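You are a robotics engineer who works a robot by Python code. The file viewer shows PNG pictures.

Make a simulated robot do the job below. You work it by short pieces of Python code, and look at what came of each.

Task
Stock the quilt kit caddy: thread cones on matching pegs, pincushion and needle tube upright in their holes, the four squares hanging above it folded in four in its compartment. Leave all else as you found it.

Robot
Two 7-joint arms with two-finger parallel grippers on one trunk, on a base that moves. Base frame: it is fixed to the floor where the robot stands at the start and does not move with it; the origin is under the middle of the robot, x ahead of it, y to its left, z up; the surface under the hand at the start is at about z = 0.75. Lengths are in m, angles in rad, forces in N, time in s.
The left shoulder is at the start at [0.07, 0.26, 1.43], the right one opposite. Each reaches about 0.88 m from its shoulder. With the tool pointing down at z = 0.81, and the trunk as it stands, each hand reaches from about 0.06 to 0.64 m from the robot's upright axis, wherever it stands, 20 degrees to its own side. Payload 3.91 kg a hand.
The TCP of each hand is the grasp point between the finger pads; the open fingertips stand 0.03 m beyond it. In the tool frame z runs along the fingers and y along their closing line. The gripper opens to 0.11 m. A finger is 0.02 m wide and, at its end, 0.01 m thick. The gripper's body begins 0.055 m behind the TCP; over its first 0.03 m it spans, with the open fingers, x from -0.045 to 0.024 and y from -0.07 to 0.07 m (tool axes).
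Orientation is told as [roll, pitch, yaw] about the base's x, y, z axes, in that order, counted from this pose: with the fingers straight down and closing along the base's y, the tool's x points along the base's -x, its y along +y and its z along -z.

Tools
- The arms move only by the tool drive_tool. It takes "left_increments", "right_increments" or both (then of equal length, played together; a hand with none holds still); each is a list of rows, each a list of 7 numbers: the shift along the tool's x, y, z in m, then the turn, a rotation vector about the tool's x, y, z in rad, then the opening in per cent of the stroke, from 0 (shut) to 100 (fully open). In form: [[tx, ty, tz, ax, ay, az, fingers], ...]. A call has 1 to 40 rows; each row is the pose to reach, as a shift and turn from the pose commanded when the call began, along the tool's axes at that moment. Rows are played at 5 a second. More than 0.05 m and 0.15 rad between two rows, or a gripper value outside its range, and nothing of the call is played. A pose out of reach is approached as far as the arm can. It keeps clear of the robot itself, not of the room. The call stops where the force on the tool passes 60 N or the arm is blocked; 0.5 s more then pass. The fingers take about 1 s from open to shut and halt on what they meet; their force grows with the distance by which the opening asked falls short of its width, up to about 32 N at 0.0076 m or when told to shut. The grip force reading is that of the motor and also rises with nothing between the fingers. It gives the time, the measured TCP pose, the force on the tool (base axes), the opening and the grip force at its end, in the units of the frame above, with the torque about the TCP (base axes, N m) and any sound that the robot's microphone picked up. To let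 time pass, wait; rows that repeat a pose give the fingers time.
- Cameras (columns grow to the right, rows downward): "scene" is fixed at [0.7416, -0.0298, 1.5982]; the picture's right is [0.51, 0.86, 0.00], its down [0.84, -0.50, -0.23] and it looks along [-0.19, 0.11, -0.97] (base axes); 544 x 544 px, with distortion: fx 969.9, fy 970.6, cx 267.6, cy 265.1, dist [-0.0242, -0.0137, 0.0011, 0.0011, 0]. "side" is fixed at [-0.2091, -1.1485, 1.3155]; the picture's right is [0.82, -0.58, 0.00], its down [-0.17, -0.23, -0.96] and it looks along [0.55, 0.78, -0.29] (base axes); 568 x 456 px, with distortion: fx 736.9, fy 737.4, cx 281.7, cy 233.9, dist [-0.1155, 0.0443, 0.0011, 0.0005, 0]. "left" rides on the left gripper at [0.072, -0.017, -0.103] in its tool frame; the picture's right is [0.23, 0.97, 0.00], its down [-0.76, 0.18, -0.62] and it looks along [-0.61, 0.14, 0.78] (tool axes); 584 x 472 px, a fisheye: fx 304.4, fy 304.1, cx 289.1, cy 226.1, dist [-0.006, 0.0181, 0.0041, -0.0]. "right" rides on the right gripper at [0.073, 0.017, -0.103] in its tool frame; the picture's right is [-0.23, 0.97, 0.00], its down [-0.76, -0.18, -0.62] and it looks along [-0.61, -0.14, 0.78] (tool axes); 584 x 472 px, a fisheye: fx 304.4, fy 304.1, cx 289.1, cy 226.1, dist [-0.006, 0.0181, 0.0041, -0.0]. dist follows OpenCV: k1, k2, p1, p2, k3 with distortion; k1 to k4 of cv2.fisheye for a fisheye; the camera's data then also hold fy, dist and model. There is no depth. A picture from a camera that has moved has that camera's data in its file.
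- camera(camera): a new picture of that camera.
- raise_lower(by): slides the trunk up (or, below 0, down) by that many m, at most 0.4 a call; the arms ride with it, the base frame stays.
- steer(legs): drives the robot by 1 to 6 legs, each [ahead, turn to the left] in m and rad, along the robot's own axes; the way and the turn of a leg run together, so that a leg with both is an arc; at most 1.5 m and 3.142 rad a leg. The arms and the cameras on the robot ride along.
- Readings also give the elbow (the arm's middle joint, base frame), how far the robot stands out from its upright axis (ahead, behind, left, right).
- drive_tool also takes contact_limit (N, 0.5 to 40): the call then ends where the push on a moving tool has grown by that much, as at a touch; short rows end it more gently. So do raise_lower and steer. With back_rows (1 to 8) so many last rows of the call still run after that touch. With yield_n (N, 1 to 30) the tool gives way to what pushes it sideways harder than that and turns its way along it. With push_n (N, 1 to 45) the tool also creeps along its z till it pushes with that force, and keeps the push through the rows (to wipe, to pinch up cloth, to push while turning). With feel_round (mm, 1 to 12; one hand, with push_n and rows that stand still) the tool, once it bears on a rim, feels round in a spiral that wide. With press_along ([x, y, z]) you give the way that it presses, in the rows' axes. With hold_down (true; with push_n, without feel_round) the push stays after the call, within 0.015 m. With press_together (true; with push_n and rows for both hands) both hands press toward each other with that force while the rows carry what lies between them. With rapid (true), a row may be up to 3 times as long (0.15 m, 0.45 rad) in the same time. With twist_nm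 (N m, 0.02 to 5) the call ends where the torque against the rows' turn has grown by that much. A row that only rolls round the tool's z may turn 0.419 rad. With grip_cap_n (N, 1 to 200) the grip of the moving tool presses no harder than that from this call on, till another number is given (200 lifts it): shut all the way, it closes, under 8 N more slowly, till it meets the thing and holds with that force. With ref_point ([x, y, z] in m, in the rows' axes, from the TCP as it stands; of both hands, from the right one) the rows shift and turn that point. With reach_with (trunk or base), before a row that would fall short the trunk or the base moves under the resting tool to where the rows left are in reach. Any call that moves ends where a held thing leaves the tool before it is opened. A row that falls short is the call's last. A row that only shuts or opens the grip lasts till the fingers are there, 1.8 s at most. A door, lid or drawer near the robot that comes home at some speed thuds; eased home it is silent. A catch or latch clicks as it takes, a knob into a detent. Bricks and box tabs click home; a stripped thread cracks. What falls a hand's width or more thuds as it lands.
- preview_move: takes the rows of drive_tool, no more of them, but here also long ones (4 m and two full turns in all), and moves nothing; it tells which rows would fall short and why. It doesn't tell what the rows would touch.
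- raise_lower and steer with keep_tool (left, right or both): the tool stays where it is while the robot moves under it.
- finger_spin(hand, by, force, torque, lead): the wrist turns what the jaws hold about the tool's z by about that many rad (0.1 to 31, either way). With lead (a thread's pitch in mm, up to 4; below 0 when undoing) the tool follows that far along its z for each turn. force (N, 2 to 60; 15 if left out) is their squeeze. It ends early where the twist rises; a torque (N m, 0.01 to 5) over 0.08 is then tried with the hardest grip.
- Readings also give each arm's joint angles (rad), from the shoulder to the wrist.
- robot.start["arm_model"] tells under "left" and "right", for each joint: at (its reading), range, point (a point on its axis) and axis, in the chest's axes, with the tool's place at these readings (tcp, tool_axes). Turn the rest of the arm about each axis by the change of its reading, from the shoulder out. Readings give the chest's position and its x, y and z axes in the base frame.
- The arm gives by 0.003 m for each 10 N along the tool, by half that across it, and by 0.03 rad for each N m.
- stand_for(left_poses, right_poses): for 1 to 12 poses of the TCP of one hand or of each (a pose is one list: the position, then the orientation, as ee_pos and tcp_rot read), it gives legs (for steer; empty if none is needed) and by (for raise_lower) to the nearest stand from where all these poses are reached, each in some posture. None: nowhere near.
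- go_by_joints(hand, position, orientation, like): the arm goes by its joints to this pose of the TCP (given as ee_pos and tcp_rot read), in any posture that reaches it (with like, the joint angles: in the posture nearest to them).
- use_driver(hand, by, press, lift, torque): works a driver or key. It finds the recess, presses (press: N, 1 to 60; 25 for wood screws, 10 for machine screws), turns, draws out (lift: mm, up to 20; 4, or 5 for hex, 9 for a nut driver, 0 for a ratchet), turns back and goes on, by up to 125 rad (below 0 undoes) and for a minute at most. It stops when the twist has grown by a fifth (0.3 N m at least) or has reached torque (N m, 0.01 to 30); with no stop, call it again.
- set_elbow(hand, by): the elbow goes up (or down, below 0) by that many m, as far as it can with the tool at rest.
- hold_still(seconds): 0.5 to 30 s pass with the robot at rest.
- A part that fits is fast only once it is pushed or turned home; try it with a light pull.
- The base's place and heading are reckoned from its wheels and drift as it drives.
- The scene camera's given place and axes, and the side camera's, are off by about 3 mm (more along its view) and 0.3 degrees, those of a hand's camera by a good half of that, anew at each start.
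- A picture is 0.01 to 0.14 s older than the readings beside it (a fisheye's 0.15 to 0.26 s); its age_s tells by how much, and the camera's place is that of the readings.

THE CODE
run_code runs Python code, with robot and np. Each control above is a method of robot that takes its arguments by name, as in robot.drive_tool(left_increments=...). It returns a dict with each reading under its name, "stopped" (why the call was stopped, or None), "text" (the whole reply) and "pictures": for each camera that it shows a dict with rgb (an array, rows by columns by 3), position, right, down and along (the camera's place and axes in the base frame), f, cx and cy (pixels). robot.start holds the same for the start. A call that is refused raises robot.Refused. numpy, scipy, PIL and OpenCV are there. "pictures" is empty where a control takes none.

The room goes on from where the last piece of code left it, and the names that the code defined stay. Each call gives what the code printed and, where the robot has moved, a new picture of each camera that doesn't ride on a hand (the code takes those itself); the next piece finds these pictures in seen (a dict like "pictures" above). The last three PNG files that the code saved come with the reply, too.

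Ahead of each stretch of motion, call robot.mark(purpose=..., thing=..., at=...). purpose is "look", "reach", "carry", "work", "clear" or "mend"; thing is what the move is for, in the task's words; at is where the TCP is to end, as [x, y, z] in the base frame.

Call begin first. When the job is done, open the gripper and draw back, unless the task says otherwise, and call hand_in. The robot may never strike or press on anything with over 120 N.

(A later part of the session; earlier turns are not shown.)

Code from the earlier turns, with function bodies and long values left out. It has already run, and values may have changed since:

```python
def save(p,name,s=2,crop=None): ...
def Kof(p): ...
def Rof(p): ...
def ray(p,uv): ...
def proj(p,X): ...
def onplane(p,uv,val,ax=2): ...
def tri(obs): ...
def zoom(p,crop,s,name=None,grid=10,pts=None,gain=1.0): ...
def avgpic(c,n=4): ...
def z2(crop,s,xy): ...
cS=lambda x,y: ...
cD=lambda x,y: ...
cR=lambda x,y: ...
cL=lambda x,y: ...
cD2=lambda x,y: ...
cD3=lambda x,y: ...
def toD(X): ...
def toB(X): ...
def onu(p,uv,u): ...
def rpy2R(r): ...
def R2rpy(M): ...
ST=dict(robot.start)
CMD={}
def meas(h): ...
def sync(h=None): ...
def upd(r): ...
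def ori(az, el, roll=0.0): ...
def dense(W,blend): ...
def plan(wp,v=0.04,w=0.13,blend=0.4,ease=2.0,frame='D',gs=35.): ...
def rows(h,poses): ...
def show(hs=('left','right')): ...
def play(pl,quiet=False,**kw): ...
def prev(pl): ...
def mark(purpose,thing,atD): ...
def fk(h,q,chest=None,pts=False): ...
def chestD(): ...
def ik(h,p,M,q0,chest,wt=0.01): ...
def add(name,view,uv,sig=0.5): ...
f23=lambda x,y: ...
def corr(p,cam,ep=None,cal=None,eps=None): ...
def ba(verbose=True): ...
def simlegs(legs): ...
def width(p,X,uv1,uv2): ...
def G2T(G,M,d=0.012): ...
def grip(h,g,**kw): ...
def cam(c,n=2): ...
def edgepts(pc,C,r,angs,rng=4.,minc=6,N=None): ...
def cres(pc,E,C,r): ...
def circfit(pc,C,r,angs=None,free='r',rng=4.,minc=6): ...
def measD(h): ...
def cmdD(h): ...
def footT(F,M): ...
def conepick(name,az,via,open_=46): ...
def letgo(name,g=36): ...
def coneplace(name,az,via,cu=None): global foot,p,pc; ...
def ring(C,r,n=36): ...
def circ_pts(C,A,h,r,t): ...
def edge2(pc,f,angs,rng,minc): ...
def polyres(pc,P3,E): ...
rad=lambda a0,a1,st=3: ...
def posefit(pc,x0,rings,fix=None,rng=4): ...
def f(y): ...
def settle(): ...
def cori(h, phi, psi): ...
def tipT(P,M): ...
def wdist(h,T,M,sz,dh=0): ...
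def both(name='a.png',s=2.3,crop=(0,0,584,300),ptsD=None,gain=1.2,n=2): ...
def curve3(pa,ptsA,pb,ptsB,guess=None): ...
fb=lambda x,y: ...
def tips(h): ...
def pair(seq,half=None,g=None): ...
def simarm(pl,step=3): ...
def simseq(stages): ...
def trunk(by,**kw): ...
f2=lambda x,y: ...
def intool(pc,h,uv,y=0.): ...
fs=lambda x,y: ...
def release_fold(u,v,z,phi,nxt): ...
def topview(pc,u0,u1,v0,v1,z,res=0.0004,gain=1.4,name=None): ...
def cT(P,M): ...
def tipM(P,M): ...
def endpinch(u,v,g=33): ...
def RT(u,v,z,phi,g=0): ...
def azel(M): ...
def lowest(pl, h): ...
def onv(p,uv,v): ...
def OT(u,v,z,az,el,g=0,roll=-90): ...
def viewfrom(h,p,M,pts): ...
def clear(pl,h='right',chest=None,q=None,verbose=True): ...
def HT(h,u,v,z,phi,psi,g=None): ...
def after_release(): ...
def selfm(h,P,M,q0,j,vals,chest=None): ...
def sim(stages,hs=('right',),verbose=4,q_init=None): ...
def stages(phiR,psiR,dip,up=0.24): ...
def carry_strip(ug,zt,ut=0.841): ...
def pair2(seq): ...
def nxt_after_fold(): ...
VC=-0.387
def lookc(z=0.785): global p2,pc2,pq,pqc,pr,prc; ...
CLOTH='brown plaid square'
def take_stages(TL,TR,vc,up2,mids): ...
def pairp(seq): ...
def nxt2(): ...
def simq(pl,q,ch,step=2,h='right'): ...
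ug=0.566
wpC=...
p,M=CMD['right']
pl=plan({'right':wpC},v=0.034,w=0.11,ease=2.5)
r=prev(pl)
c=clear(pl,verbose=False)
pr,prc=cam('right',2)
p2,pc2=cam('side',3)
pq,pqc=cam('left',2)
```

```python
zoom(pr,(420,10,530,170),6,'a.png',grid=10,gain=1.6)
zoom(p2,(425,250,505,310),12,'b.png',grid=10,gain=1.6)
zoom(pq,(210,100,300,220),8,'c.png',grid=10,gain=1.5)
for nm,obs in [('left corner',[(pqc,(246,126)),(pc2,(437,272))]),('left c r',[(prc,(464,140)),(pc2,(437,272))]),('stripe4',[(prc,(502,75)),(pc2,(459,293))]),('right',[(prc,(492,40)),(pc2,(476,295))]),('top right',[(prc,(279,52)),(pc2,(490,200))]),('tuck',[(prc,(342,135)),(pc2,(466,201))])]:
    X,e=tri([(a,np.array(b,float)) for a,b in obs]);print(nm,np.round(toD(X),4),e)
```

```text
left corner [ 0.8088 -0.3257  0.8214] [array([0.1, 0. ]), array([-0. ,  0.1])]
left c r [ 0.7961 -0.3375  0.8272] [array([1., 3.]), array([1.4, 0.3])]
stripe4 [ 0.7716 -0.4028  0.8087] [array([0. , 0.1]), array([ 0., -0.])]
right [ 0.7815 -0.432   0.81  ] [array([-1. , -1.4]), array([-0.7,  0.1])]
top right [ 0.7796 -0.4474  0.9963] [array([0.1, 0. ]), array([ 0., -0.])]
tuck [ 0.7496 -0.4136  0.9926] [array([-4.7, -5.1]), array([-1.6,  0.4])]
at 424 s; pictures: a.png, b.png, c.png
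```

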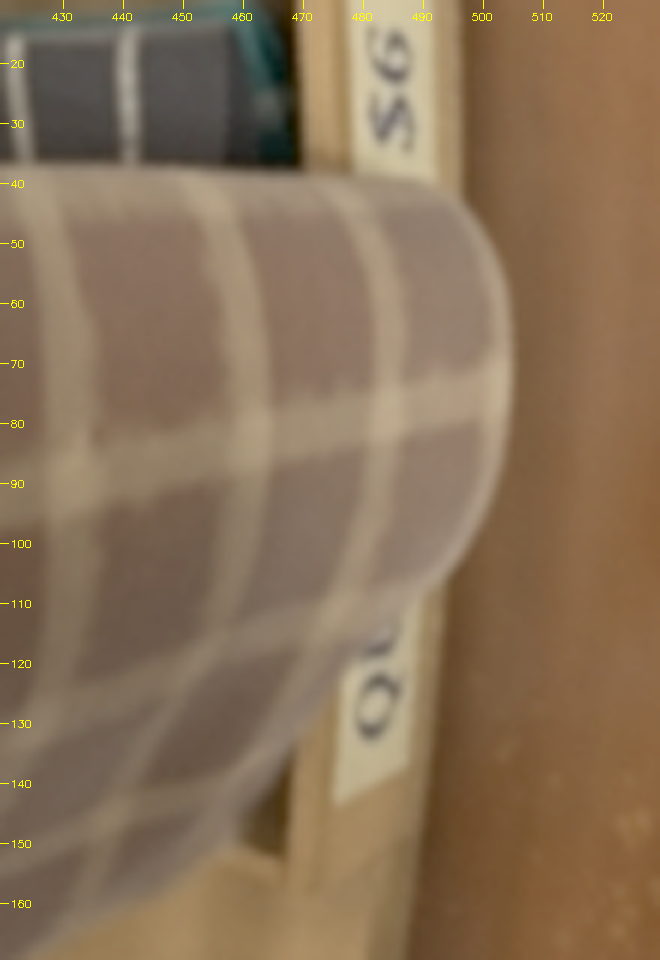

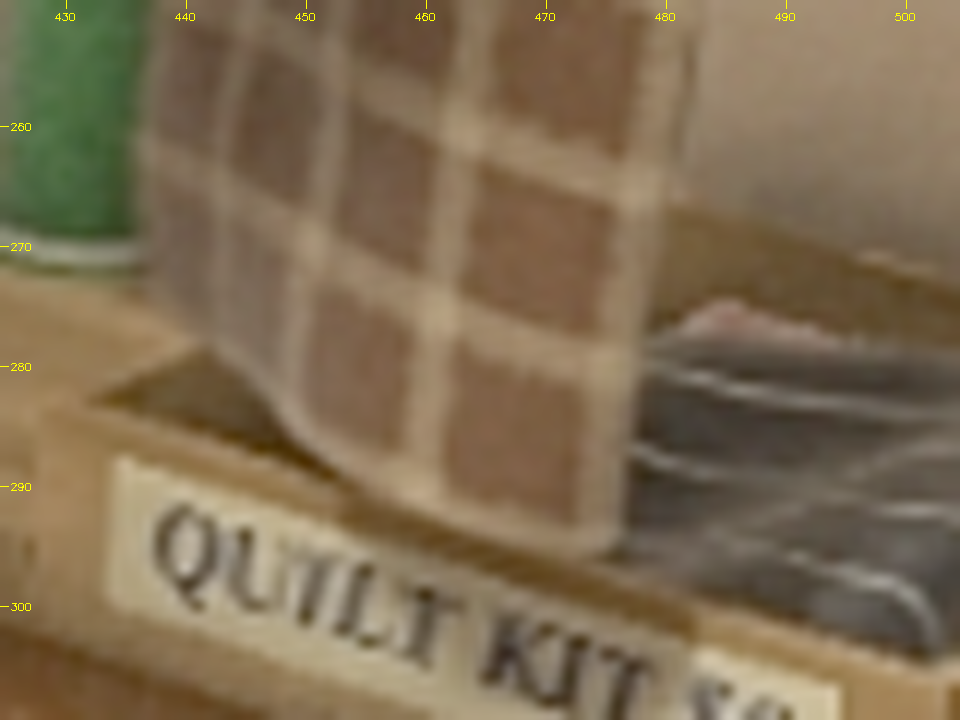

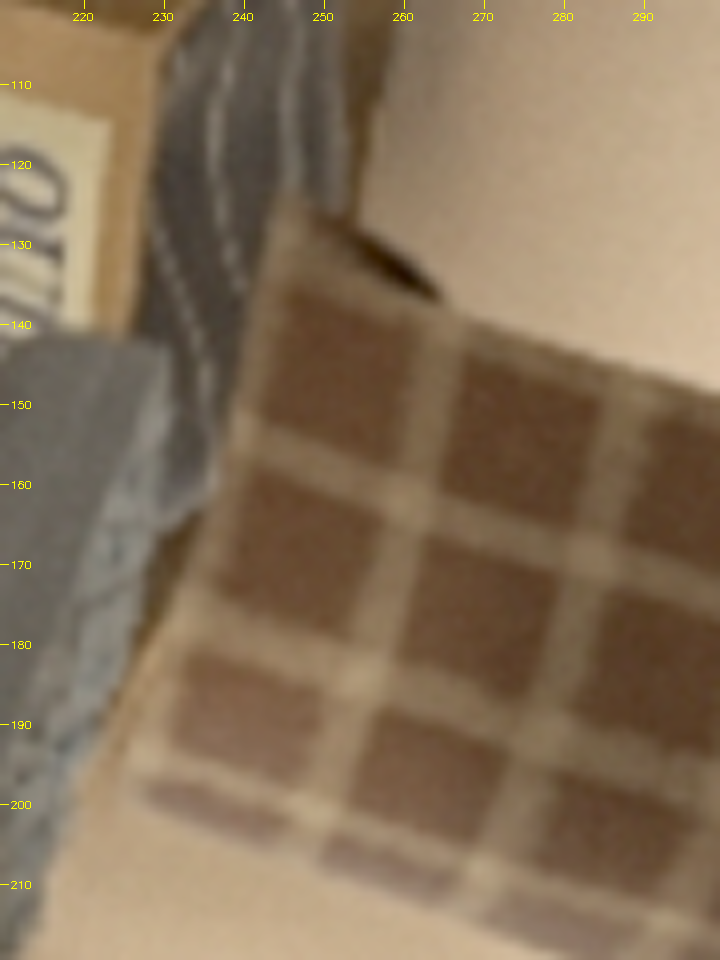

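```python
VB=-0.398
mark('carry',CLOTH,RT(0.935,VB,0.918,-31)[0])
pl=plan({'right':[RT(0.766,VB+0.002,0.974,-27),RT(0.86,VB,0.945,-29),RT(0.935,VB,0.918,-31)]},v=0.018,w=0.1,blend=0.3,ease=2);r=prev(pl)
if 'every row' in r['text']: play(pl)
settle();lookc(0.797)
zoom(pq,(160,40,400,260),4,'c.png',grid=20,gain=1.5)
```

```text
14 rows: every row is in reach
>> right joints allow a turn about the tool's z of: [4.538, -4.363] | stops so far: 1
right tcpD [ 0.9091 -0.3986  0.932 ] az/el [ -0.5 -30.8] err [-0.1 -0.6 -1.5] F [-0.43  0.56 -0.4 ] w 0.0023 gf 12.6 elb [ 0.539 -0.564  1.171] q [ 1.59 -0.12 -2.13  0.87 -0.6  -0.52  0.97]
t 427.6 chest [ 0.1046 -0.3558  1.1801] stopped None
at 428 s; pictures: scene, side, a.png, b.png, c.png
```

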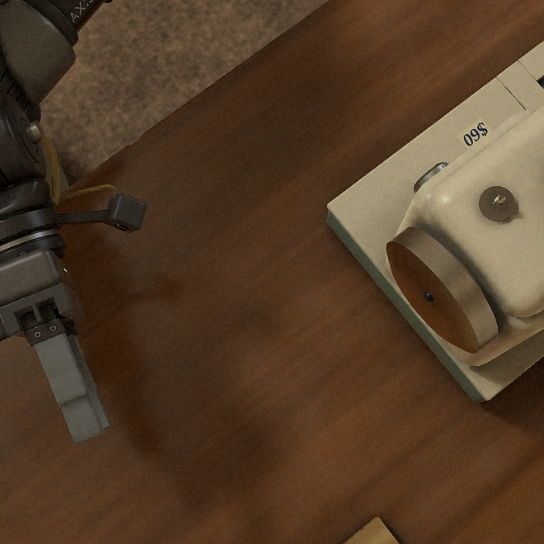

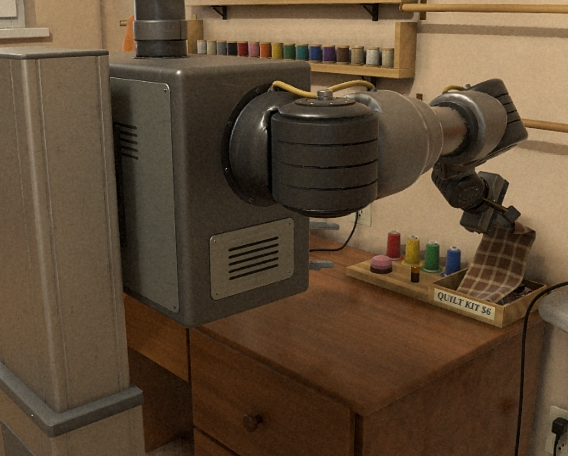

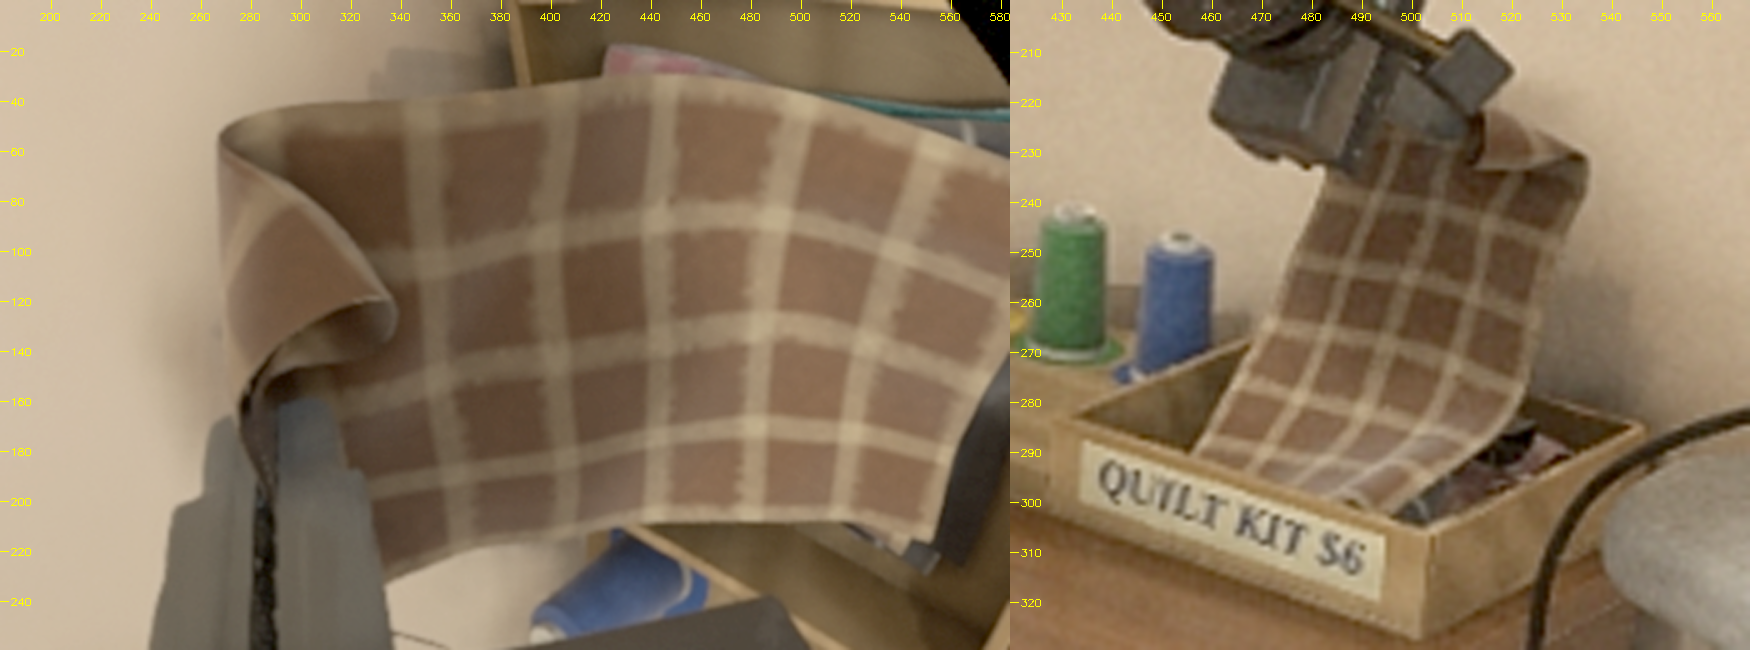

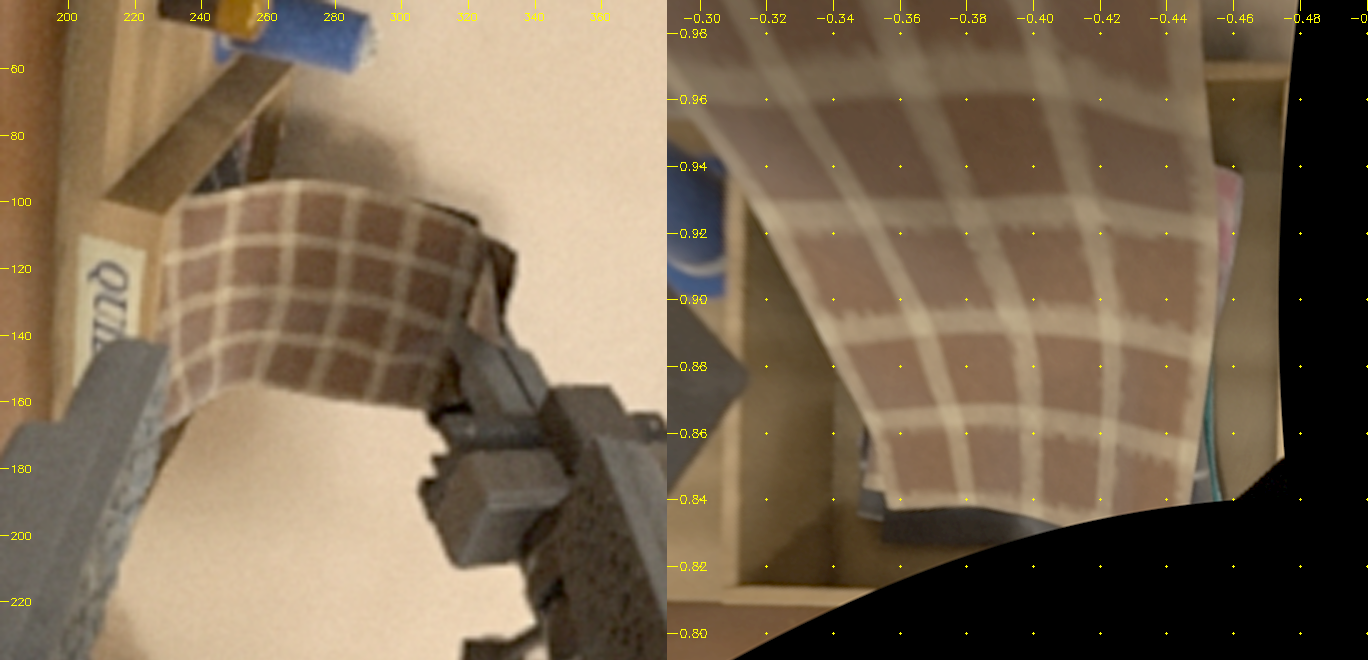

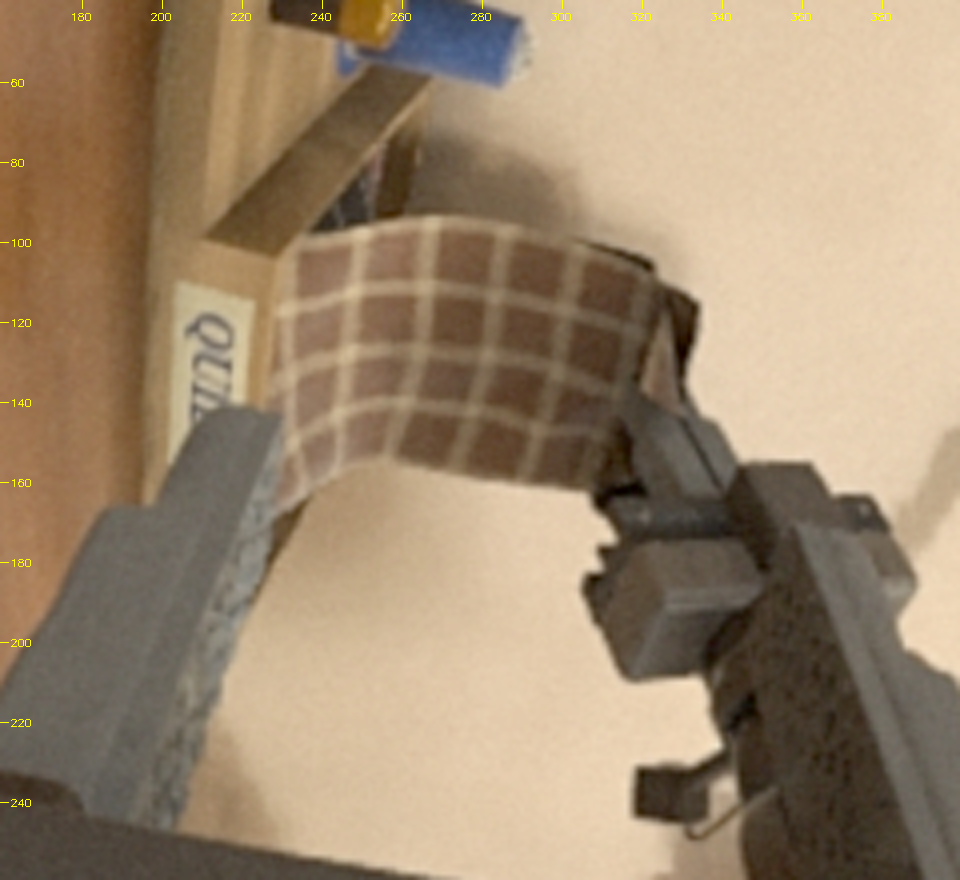

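```python
for nm,obs in [('L s1',[(prc,(517,207)),(pc2,(457,290.5)),(pqc,(233,100))]),('L s2',[(prc,(482,207)),(pc2,(465,277)),(pqc,(250,98))]),('L s3',[(prc,(442,209)),(pc2,(471,264)),(pqc,(268,94))]),('L s4',[(prc,(406,214)),(pc2,(476,251)),(pqc,(286,96))]),
   ('R s2',[(prc,(502,37)),(pc2,(514,288))]),('R s3',[(prc,(446,30)),(pc2,(522,277))]),('R s4',[(prc,(404,34)),(pc2,(525,264))]),('R s1',[(prc,(556,54)),(pc2,(504,296))]),('tuck',[(prc,(338,125)),(pc2,(513,232))])]:
    X,e=tri([(a,np.array(b,float)) for a,b in obs]);print(nm,np.round(toD(X),4),e)
for z in (0.775,0.785,0.795): print(z,[np.round(toD(onplane(prc,np.array(q,float),z)),3) for q in [(553,216),(562,178),(578,153)]])
```

```text
L s1 [ 0.8691 -0.3368  0.7755] [array([-0.4, -1.2]), array([ 0.1, -3. ]), array([-4.2,  0.2])]
L s2 [ 0.8897 -0.3387  0.797 ] [array([-1.2, -2.2]), array([-0.8, -1.5]), array([-2.1,  0.5])]
L s3 [ 0.912  -0.3368  0.8181] [array([-1.7, -1.9]), array([-0.9, -0.9]), array([-1.4,  0.5])]
L s4 [ 0.9254 -0.3388  0.8432] [array([-1.9, -1. ]), array([-0.7, -0.6]), array([-1.3,  0.4])]
R s2 [ 0.882  -0.4552  0.8035] [array([-1.7, -2.9]), array([-0.9,  0. ])]
R s3 [ 0.9066 -0.4578  0.8205] [array([-1.4, -1.8]), array([-0.6,  0.1])]
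R s4 [ 0.9156 -0.4572  0.8451] [array([-1.2, -1.2]), array([-0.4,  0.1])]
R s1 [ 0.8552 -0.4496  0.793 ] [array([-1.4, -3.5]), array([-1. , -0.1])]
tuck [ 0.8975 -0.4332  0.9092] [array([-3.1, -4.4]), array([-1. ,  0.1])]
0.775 [array([ 0.84 , -0.343,  0.775]), array([ 0.842, -0.372,  0.775]), array([ 0.836, -0.392,  0.775])]
0.785 [array([ 0.839, -0.349,  0.785]), array([ 0.84 , -0.377,  0.785]), array([ 0.835, -0.396,  0.785])]
0.795 [array([ 0.837, -0.356,  0.795]), array([ 0.839, -0.382,  0.795]), array([ 0.833, -0.4  ,  0.795])]
at 428 s; pictures: none, as the robot has not moved
```

```python
mark('work',CLOTH,RT(0.872,VB,0.82,-44)[0])
pl=plan({'right':[RT(0.940,VB,0.876,-35),RT(0.906,VB,0.845,-41),RT(0.872,VB,0.822,-44)]},v=0.014,w=0.08,blend=0.4,ease=2);r=prev(pl)
if 'every row' in r['text']: play(pl)
settle();lookc(0.80)
zoom(p2,(440,230,560,320),8,'c.png',grid=10,gain=1.6)
```

```text
11 rows: every row is in reach
>> right joints allow a turn about the tool's z of: [4.538, -4.363] | stops so far: 1
right tcpD [ 0.8509 -0.3995  0.8417] az/el [ -0.  -44.1] err [ 0.7 -1.4 -1.1] F [ 0.03  0.2  -0.1 ] w 0.0023 gf 12.0 elb [ 0.538 -0.573  1.139] q [ 1.51 -0.09 -2.1   0.95 -0.71 -0.46  1.03]
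t 430.7 chest [ 0.1047 -0.3559  1.1792] stopped None
at 431 s; pictures: scene, side, a.png, b.png, c.png
```

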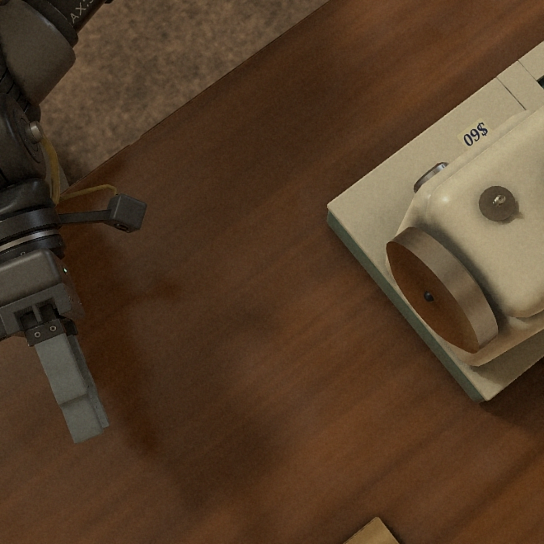

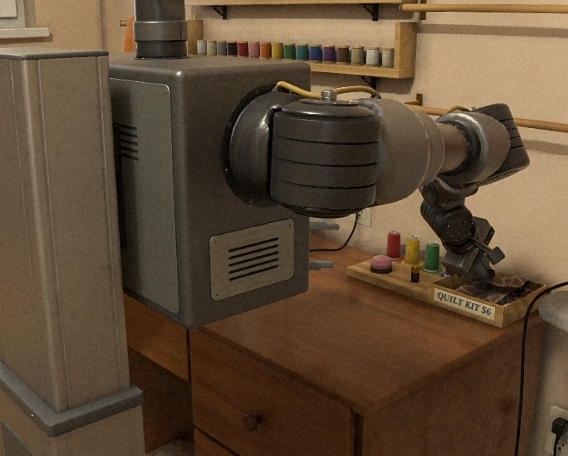

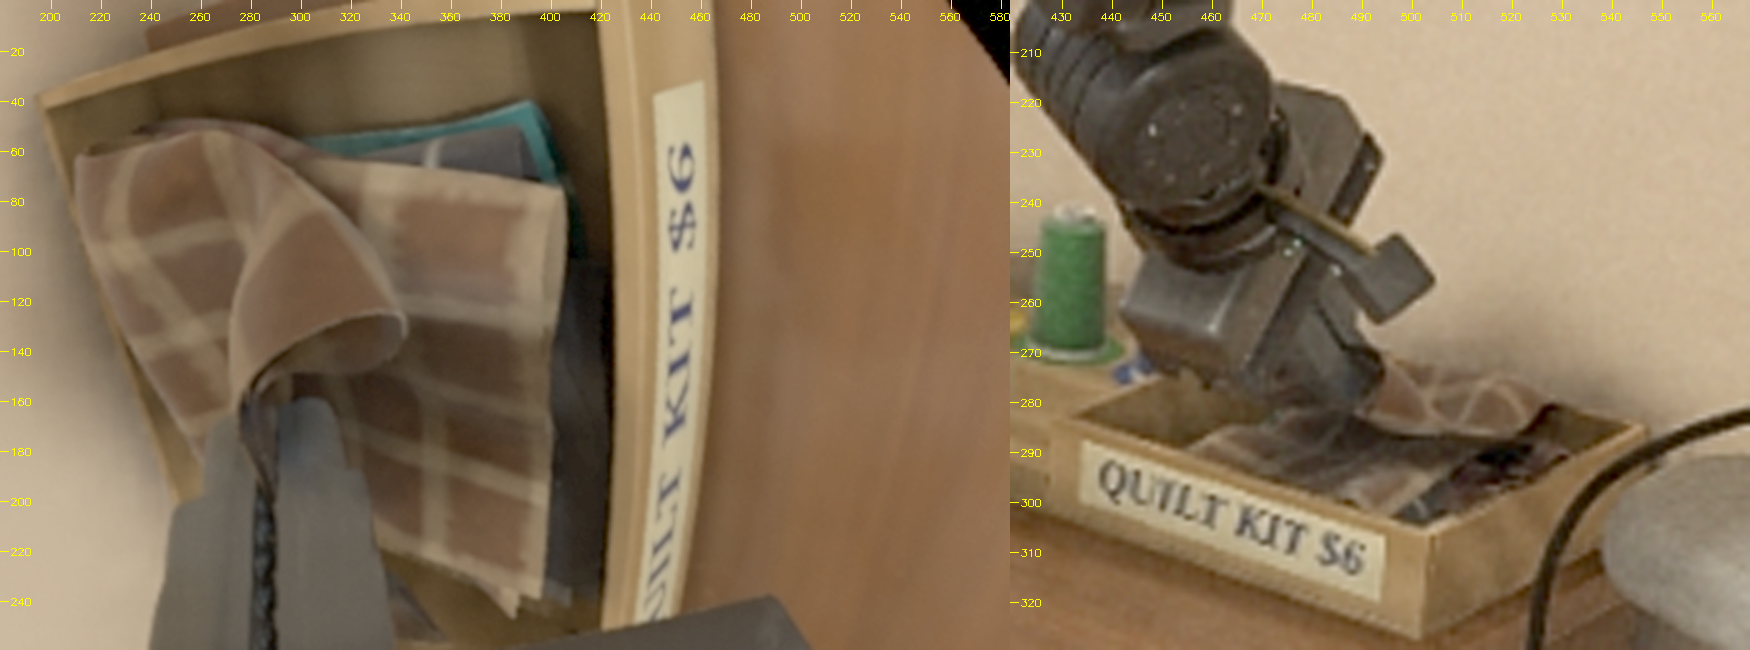

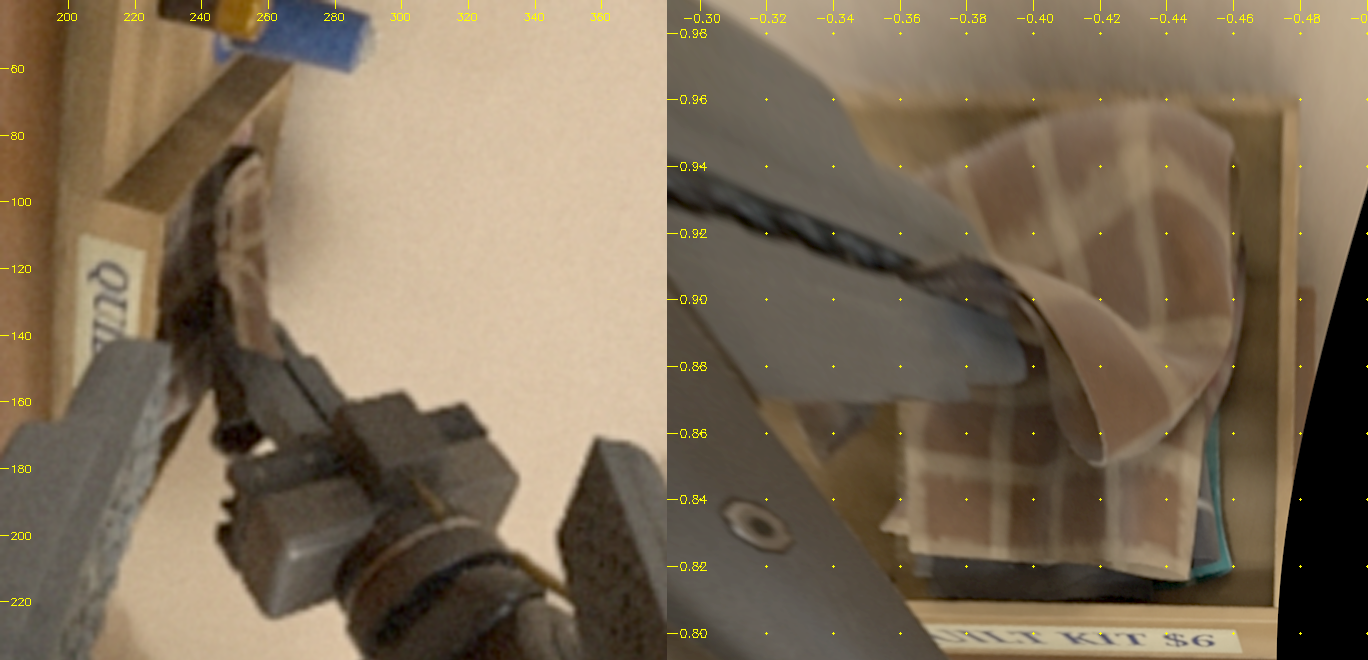

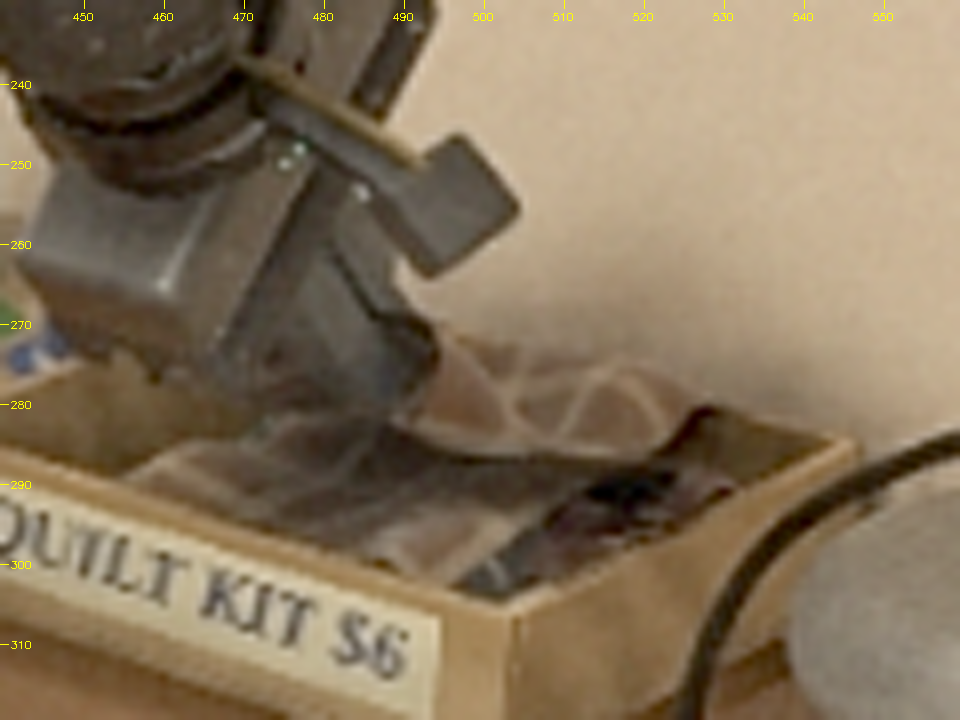

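```python
play(plan({'right':[RT(0.867,VB,0.819,-42)]},v=0.01,ease=0),quiet=True)
mark('clear',CLOTH,RT(0.815,-0.40,0.905,-34)[0])
play(plan({'right':[RT(0.867,VB,0.821,-42,12)]},ease=0,gs=6.))
lookc(0.80)
zoom(p2,(440,230,560,320),8,'c.png',grid=10,gain=1.6)
```

```text
>> right joints allow a turn about the tool's z of: [4.538, -4.363] | stops so far: 1
>> right joints allow a turn about the tool's z of: [4.538, -4.363] | stops so far: 1
right tcpD [ 0.8452 -0.3985  0.8404] az/el [ -0.3 -42.1] err [ 0.6 -0.4 -0.7] F [-0.02  0.61 -0.3 ] w 0.0137 gf 0.1 elb [ 0.539 -0.577  1.139] q [ 1.5  -0.08 -2.11  1.   -0.69 -0.53  1.05]
t 433.1 chest [ 0.1047 -0.3558  1.1792] stopped None
at 433 s; pictures: scene, side, a.png, b.png, c.png
```

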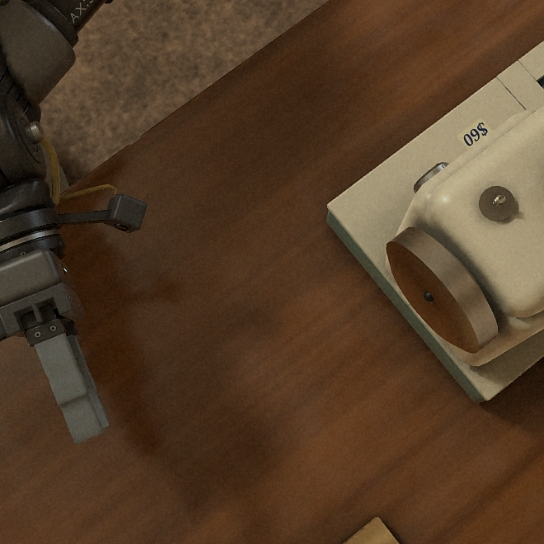

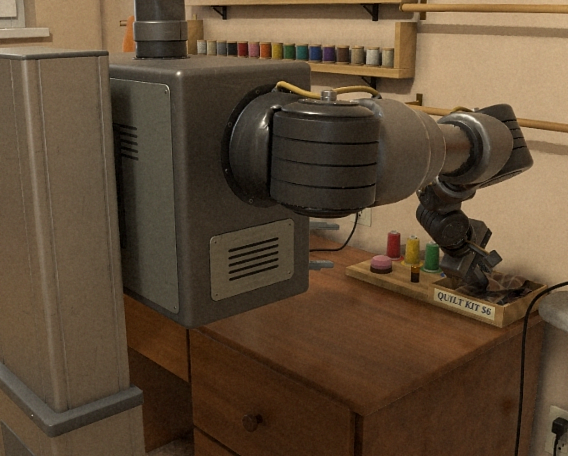

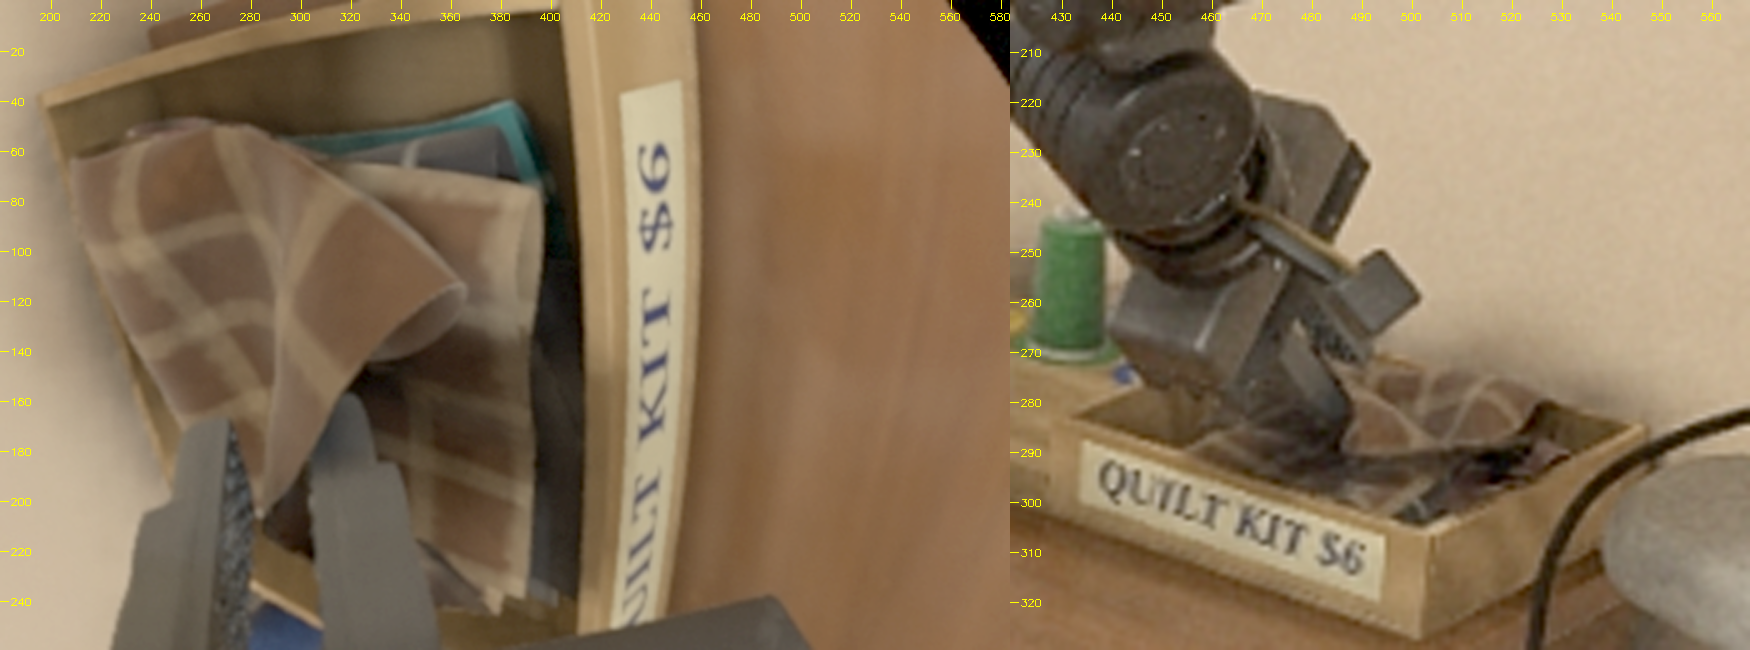

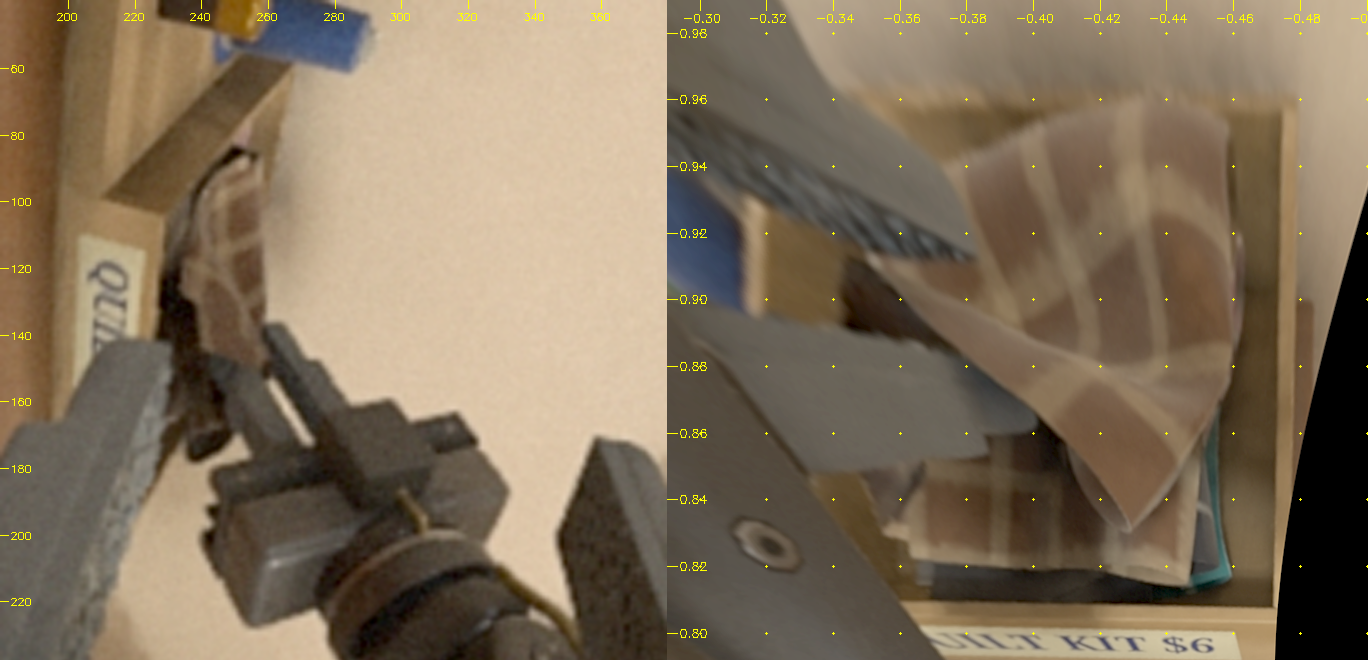

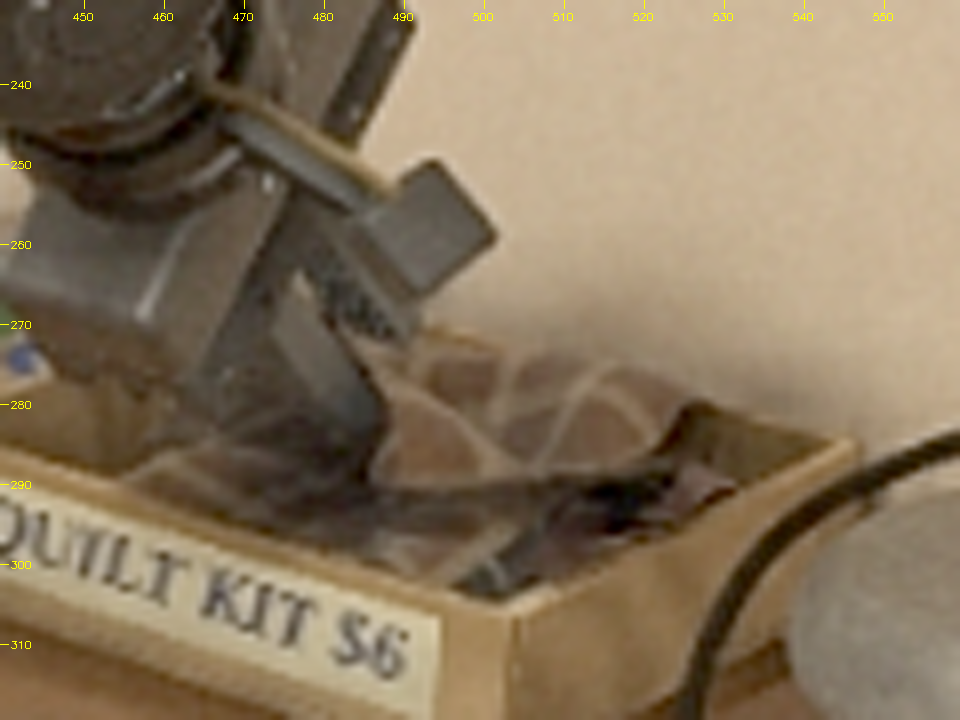

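```python
pl=plan({'right':[RT(0.838,VB,0.836,-42,14),RT(0.815,-0.40,0.905,-36,25)]},v=0.014,w=0.08,blend=0.3,ease=2);r=prev(pl)
if 'every row' in r['text']: play(pl)
settle();lookc(0.80)
p2,pc2=cam('side',5);zoom(p2,(440,240,560,330),8,'c.png',grid=10,gain=1.6)
```

```text
10 rows: every row is in reach
>> right joints allow a turn about the tool's z of: [4.887, -4.712] | stops so far: 1
right tcpD [ 0.7914 -0.3997  0.9219] az/el [ -0.5 -36.2] err [ 0.7  0.4 -0.7] F [ 0.08  0.59 -0.1 ] w 0.0285 gf 0.1 elb [ 0.542 -0.613  1.198] q [ 1.65  0.02 -2.    1.43 -0.96 -0.78  1.32]
t 435.5 chest [ 0.1046 -0.3556  1.1794] stopped None
at 436 s; pictures: scene, side, a.png, b.png, c.png
```

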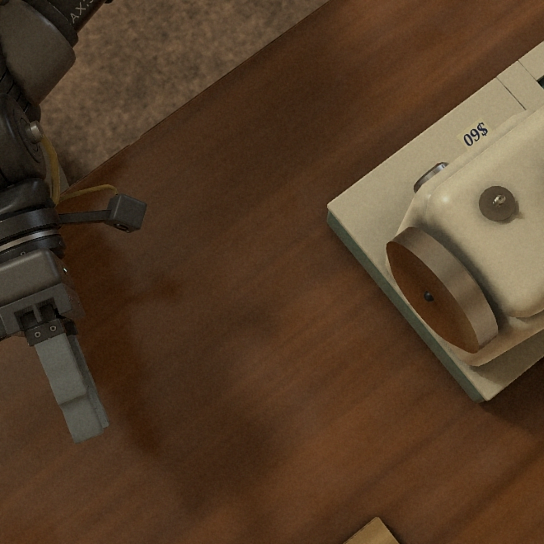

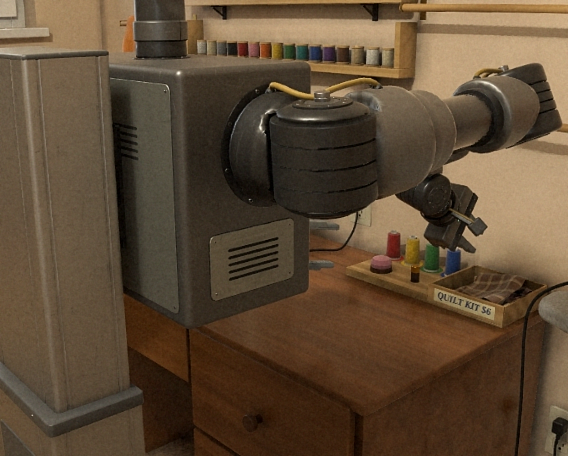

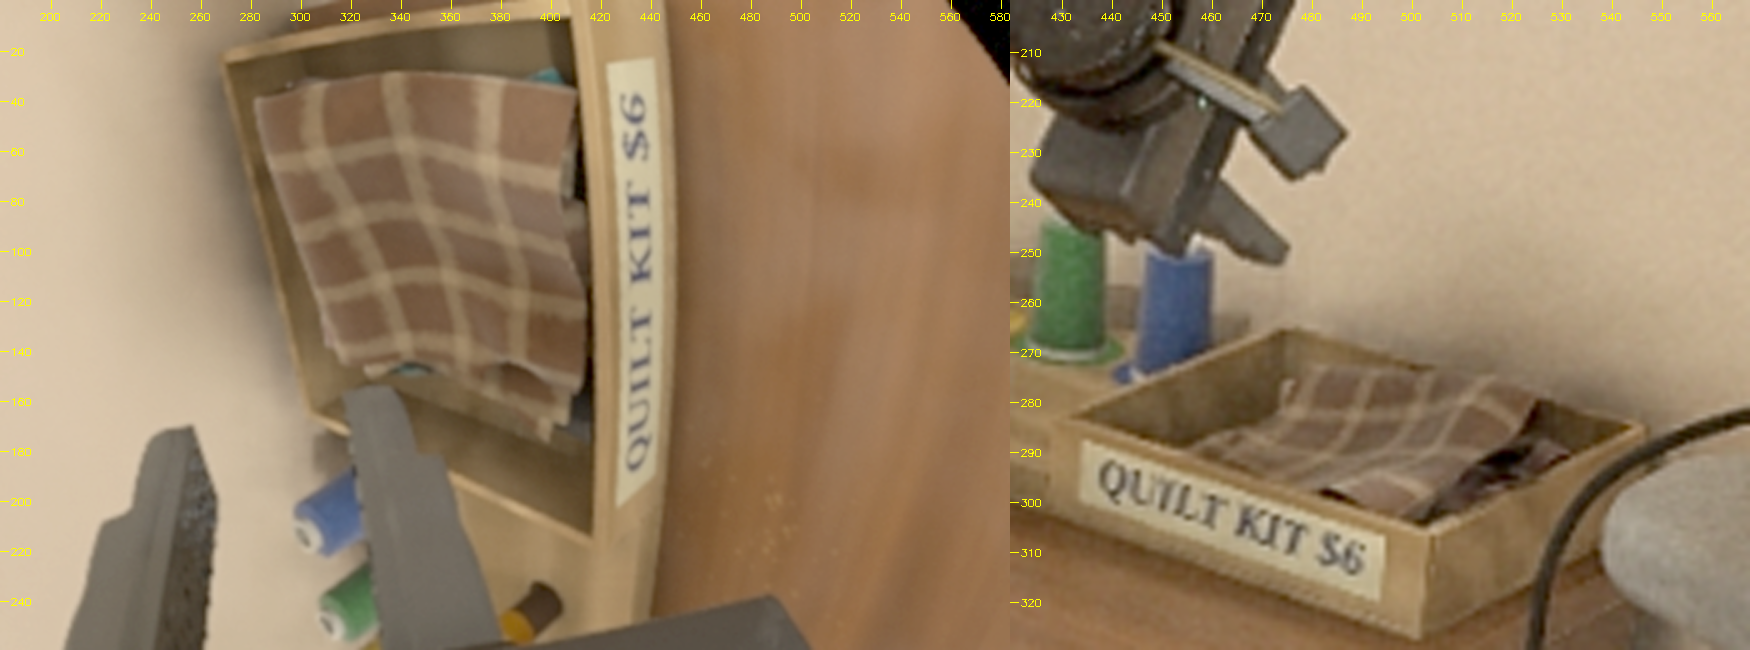

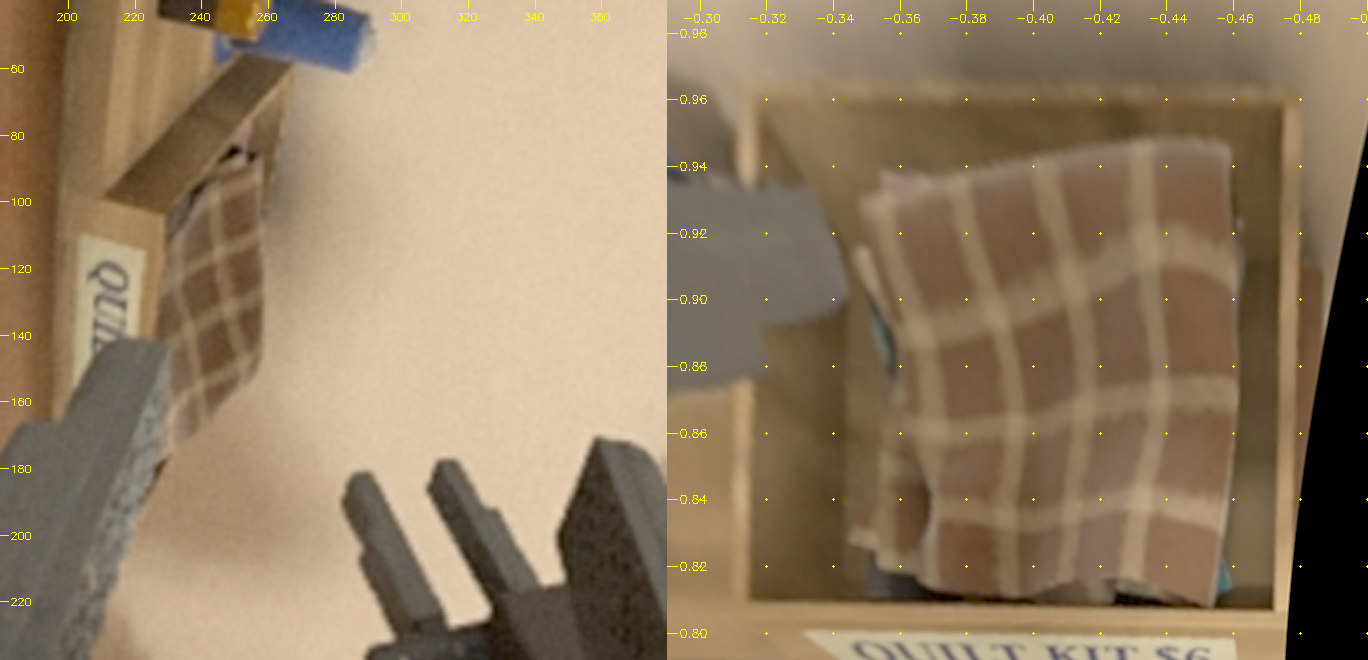

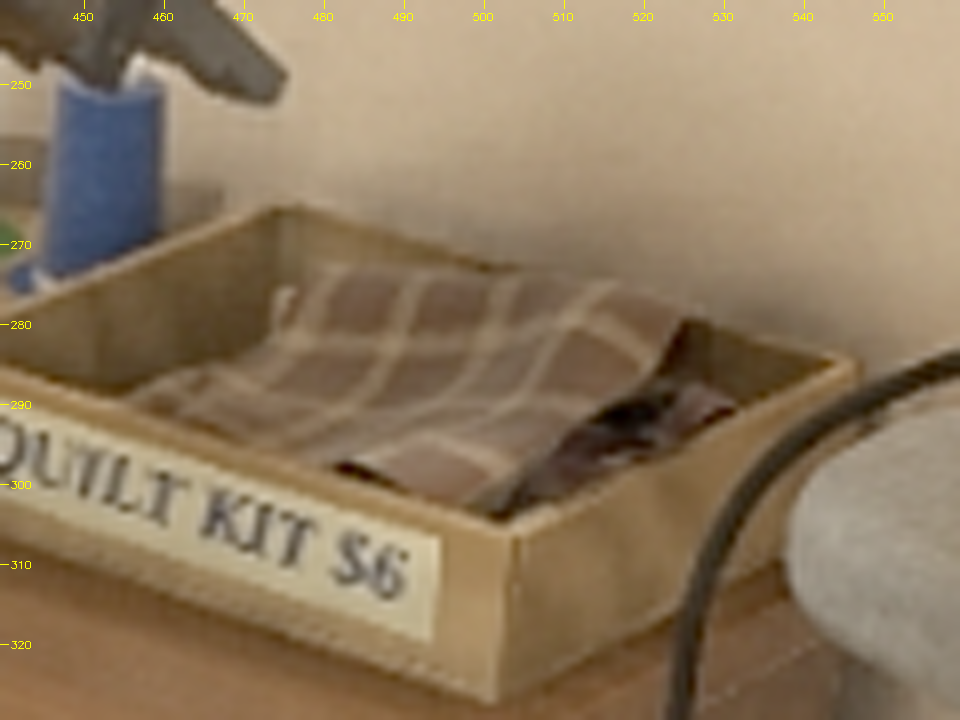

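```python
pr,prc=cam('right',4);pq,pqc=cam('left',4)
for nm,obs in [('spine R',[(prc,(283,39)),(pc2,(525,279.5))]),('spine s4',[(prc,(289,66)),(pc2,(514,275))]),('spine s3',[(prc,(300,95)),(pc2,(503,273.5))]),('spine s2',[(prc,(309,118)),(pc2,(491.5,273))]),('spine s1',[(prc,(317,139)),(pc2,(480,273))]),
  ('x s4',[(prc,(305,61)),(pc2,(511,280))]),('x s3',[(prc,(323,86)),(pc2,(500,281))]),('x s2',[(prc,(336,110)),(pc2,(489,282))]),('x2 s4',[(prc,(343,58)),(pc2,(505,290))]),('front R',[(prc,(409,36)),(pc2,(497,303))])]:
    X,e=tri([(a,np.array(b,float)) for a,b in obs]);print(nm,np.round(toD(X),4),e)
zoom(pr,(240,0,470,260),4,'a.png',grid=20,gain=1.6)
zoom(pq,(150,0,330,200),5,'b.png',grid=20,gain=1.4)
zoom(p2,(335,215,555,335),4.8,'c.png',grid=20,gain=1.5)
```

```text
spine R [ 0.9225 -0.459   0.8127] [array([1.6, 0.4]), array([ 0.5, -0.5])]
spine s4 [ 0.9204 -0.4348  0.8158] [array([0.7, 0.2]), array([ 0.3, -0.2])]
spine s3 [ 0.9266 -0.4055  0.8089] [array([-0.9, -0.5]), array([-0.4,  0.2])]
spine s2 [ 0.9274 -0.3796  0.8035] [array([-0.1, -0.1]), array([-0.1,  0. ])]
spine s1 [ 0.9322 -0.3515  0.7952] [array([0.7, 0.8]), array([ 0.5, -0.1])]
x s4 [ 0.905  -0.4374  0.8097] [array([0.6, 0.2]), array([ 0.2, -0.1])]
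x s3 [ 0.9011 -0.4137  0.8015] [array([-1.4, -1. ]), array([-0.7,  0.3])]
x s2 [ 0.8999 -0.3892  0.7932] [array([-1.6, -1.6]), array([-1. ,  0.2])]
x2 s4 [ 0.8786 -0.4377  0.7946] [array([-2.4, -1.7]), array([-1.1,  0.4])]
front R [ 0.8184 -0.4546  0.7894] [array([-3.7, -3.8]), array([-1.8,  0.4])]
at 436 s; pictures: a.png, b.png, c.png
```

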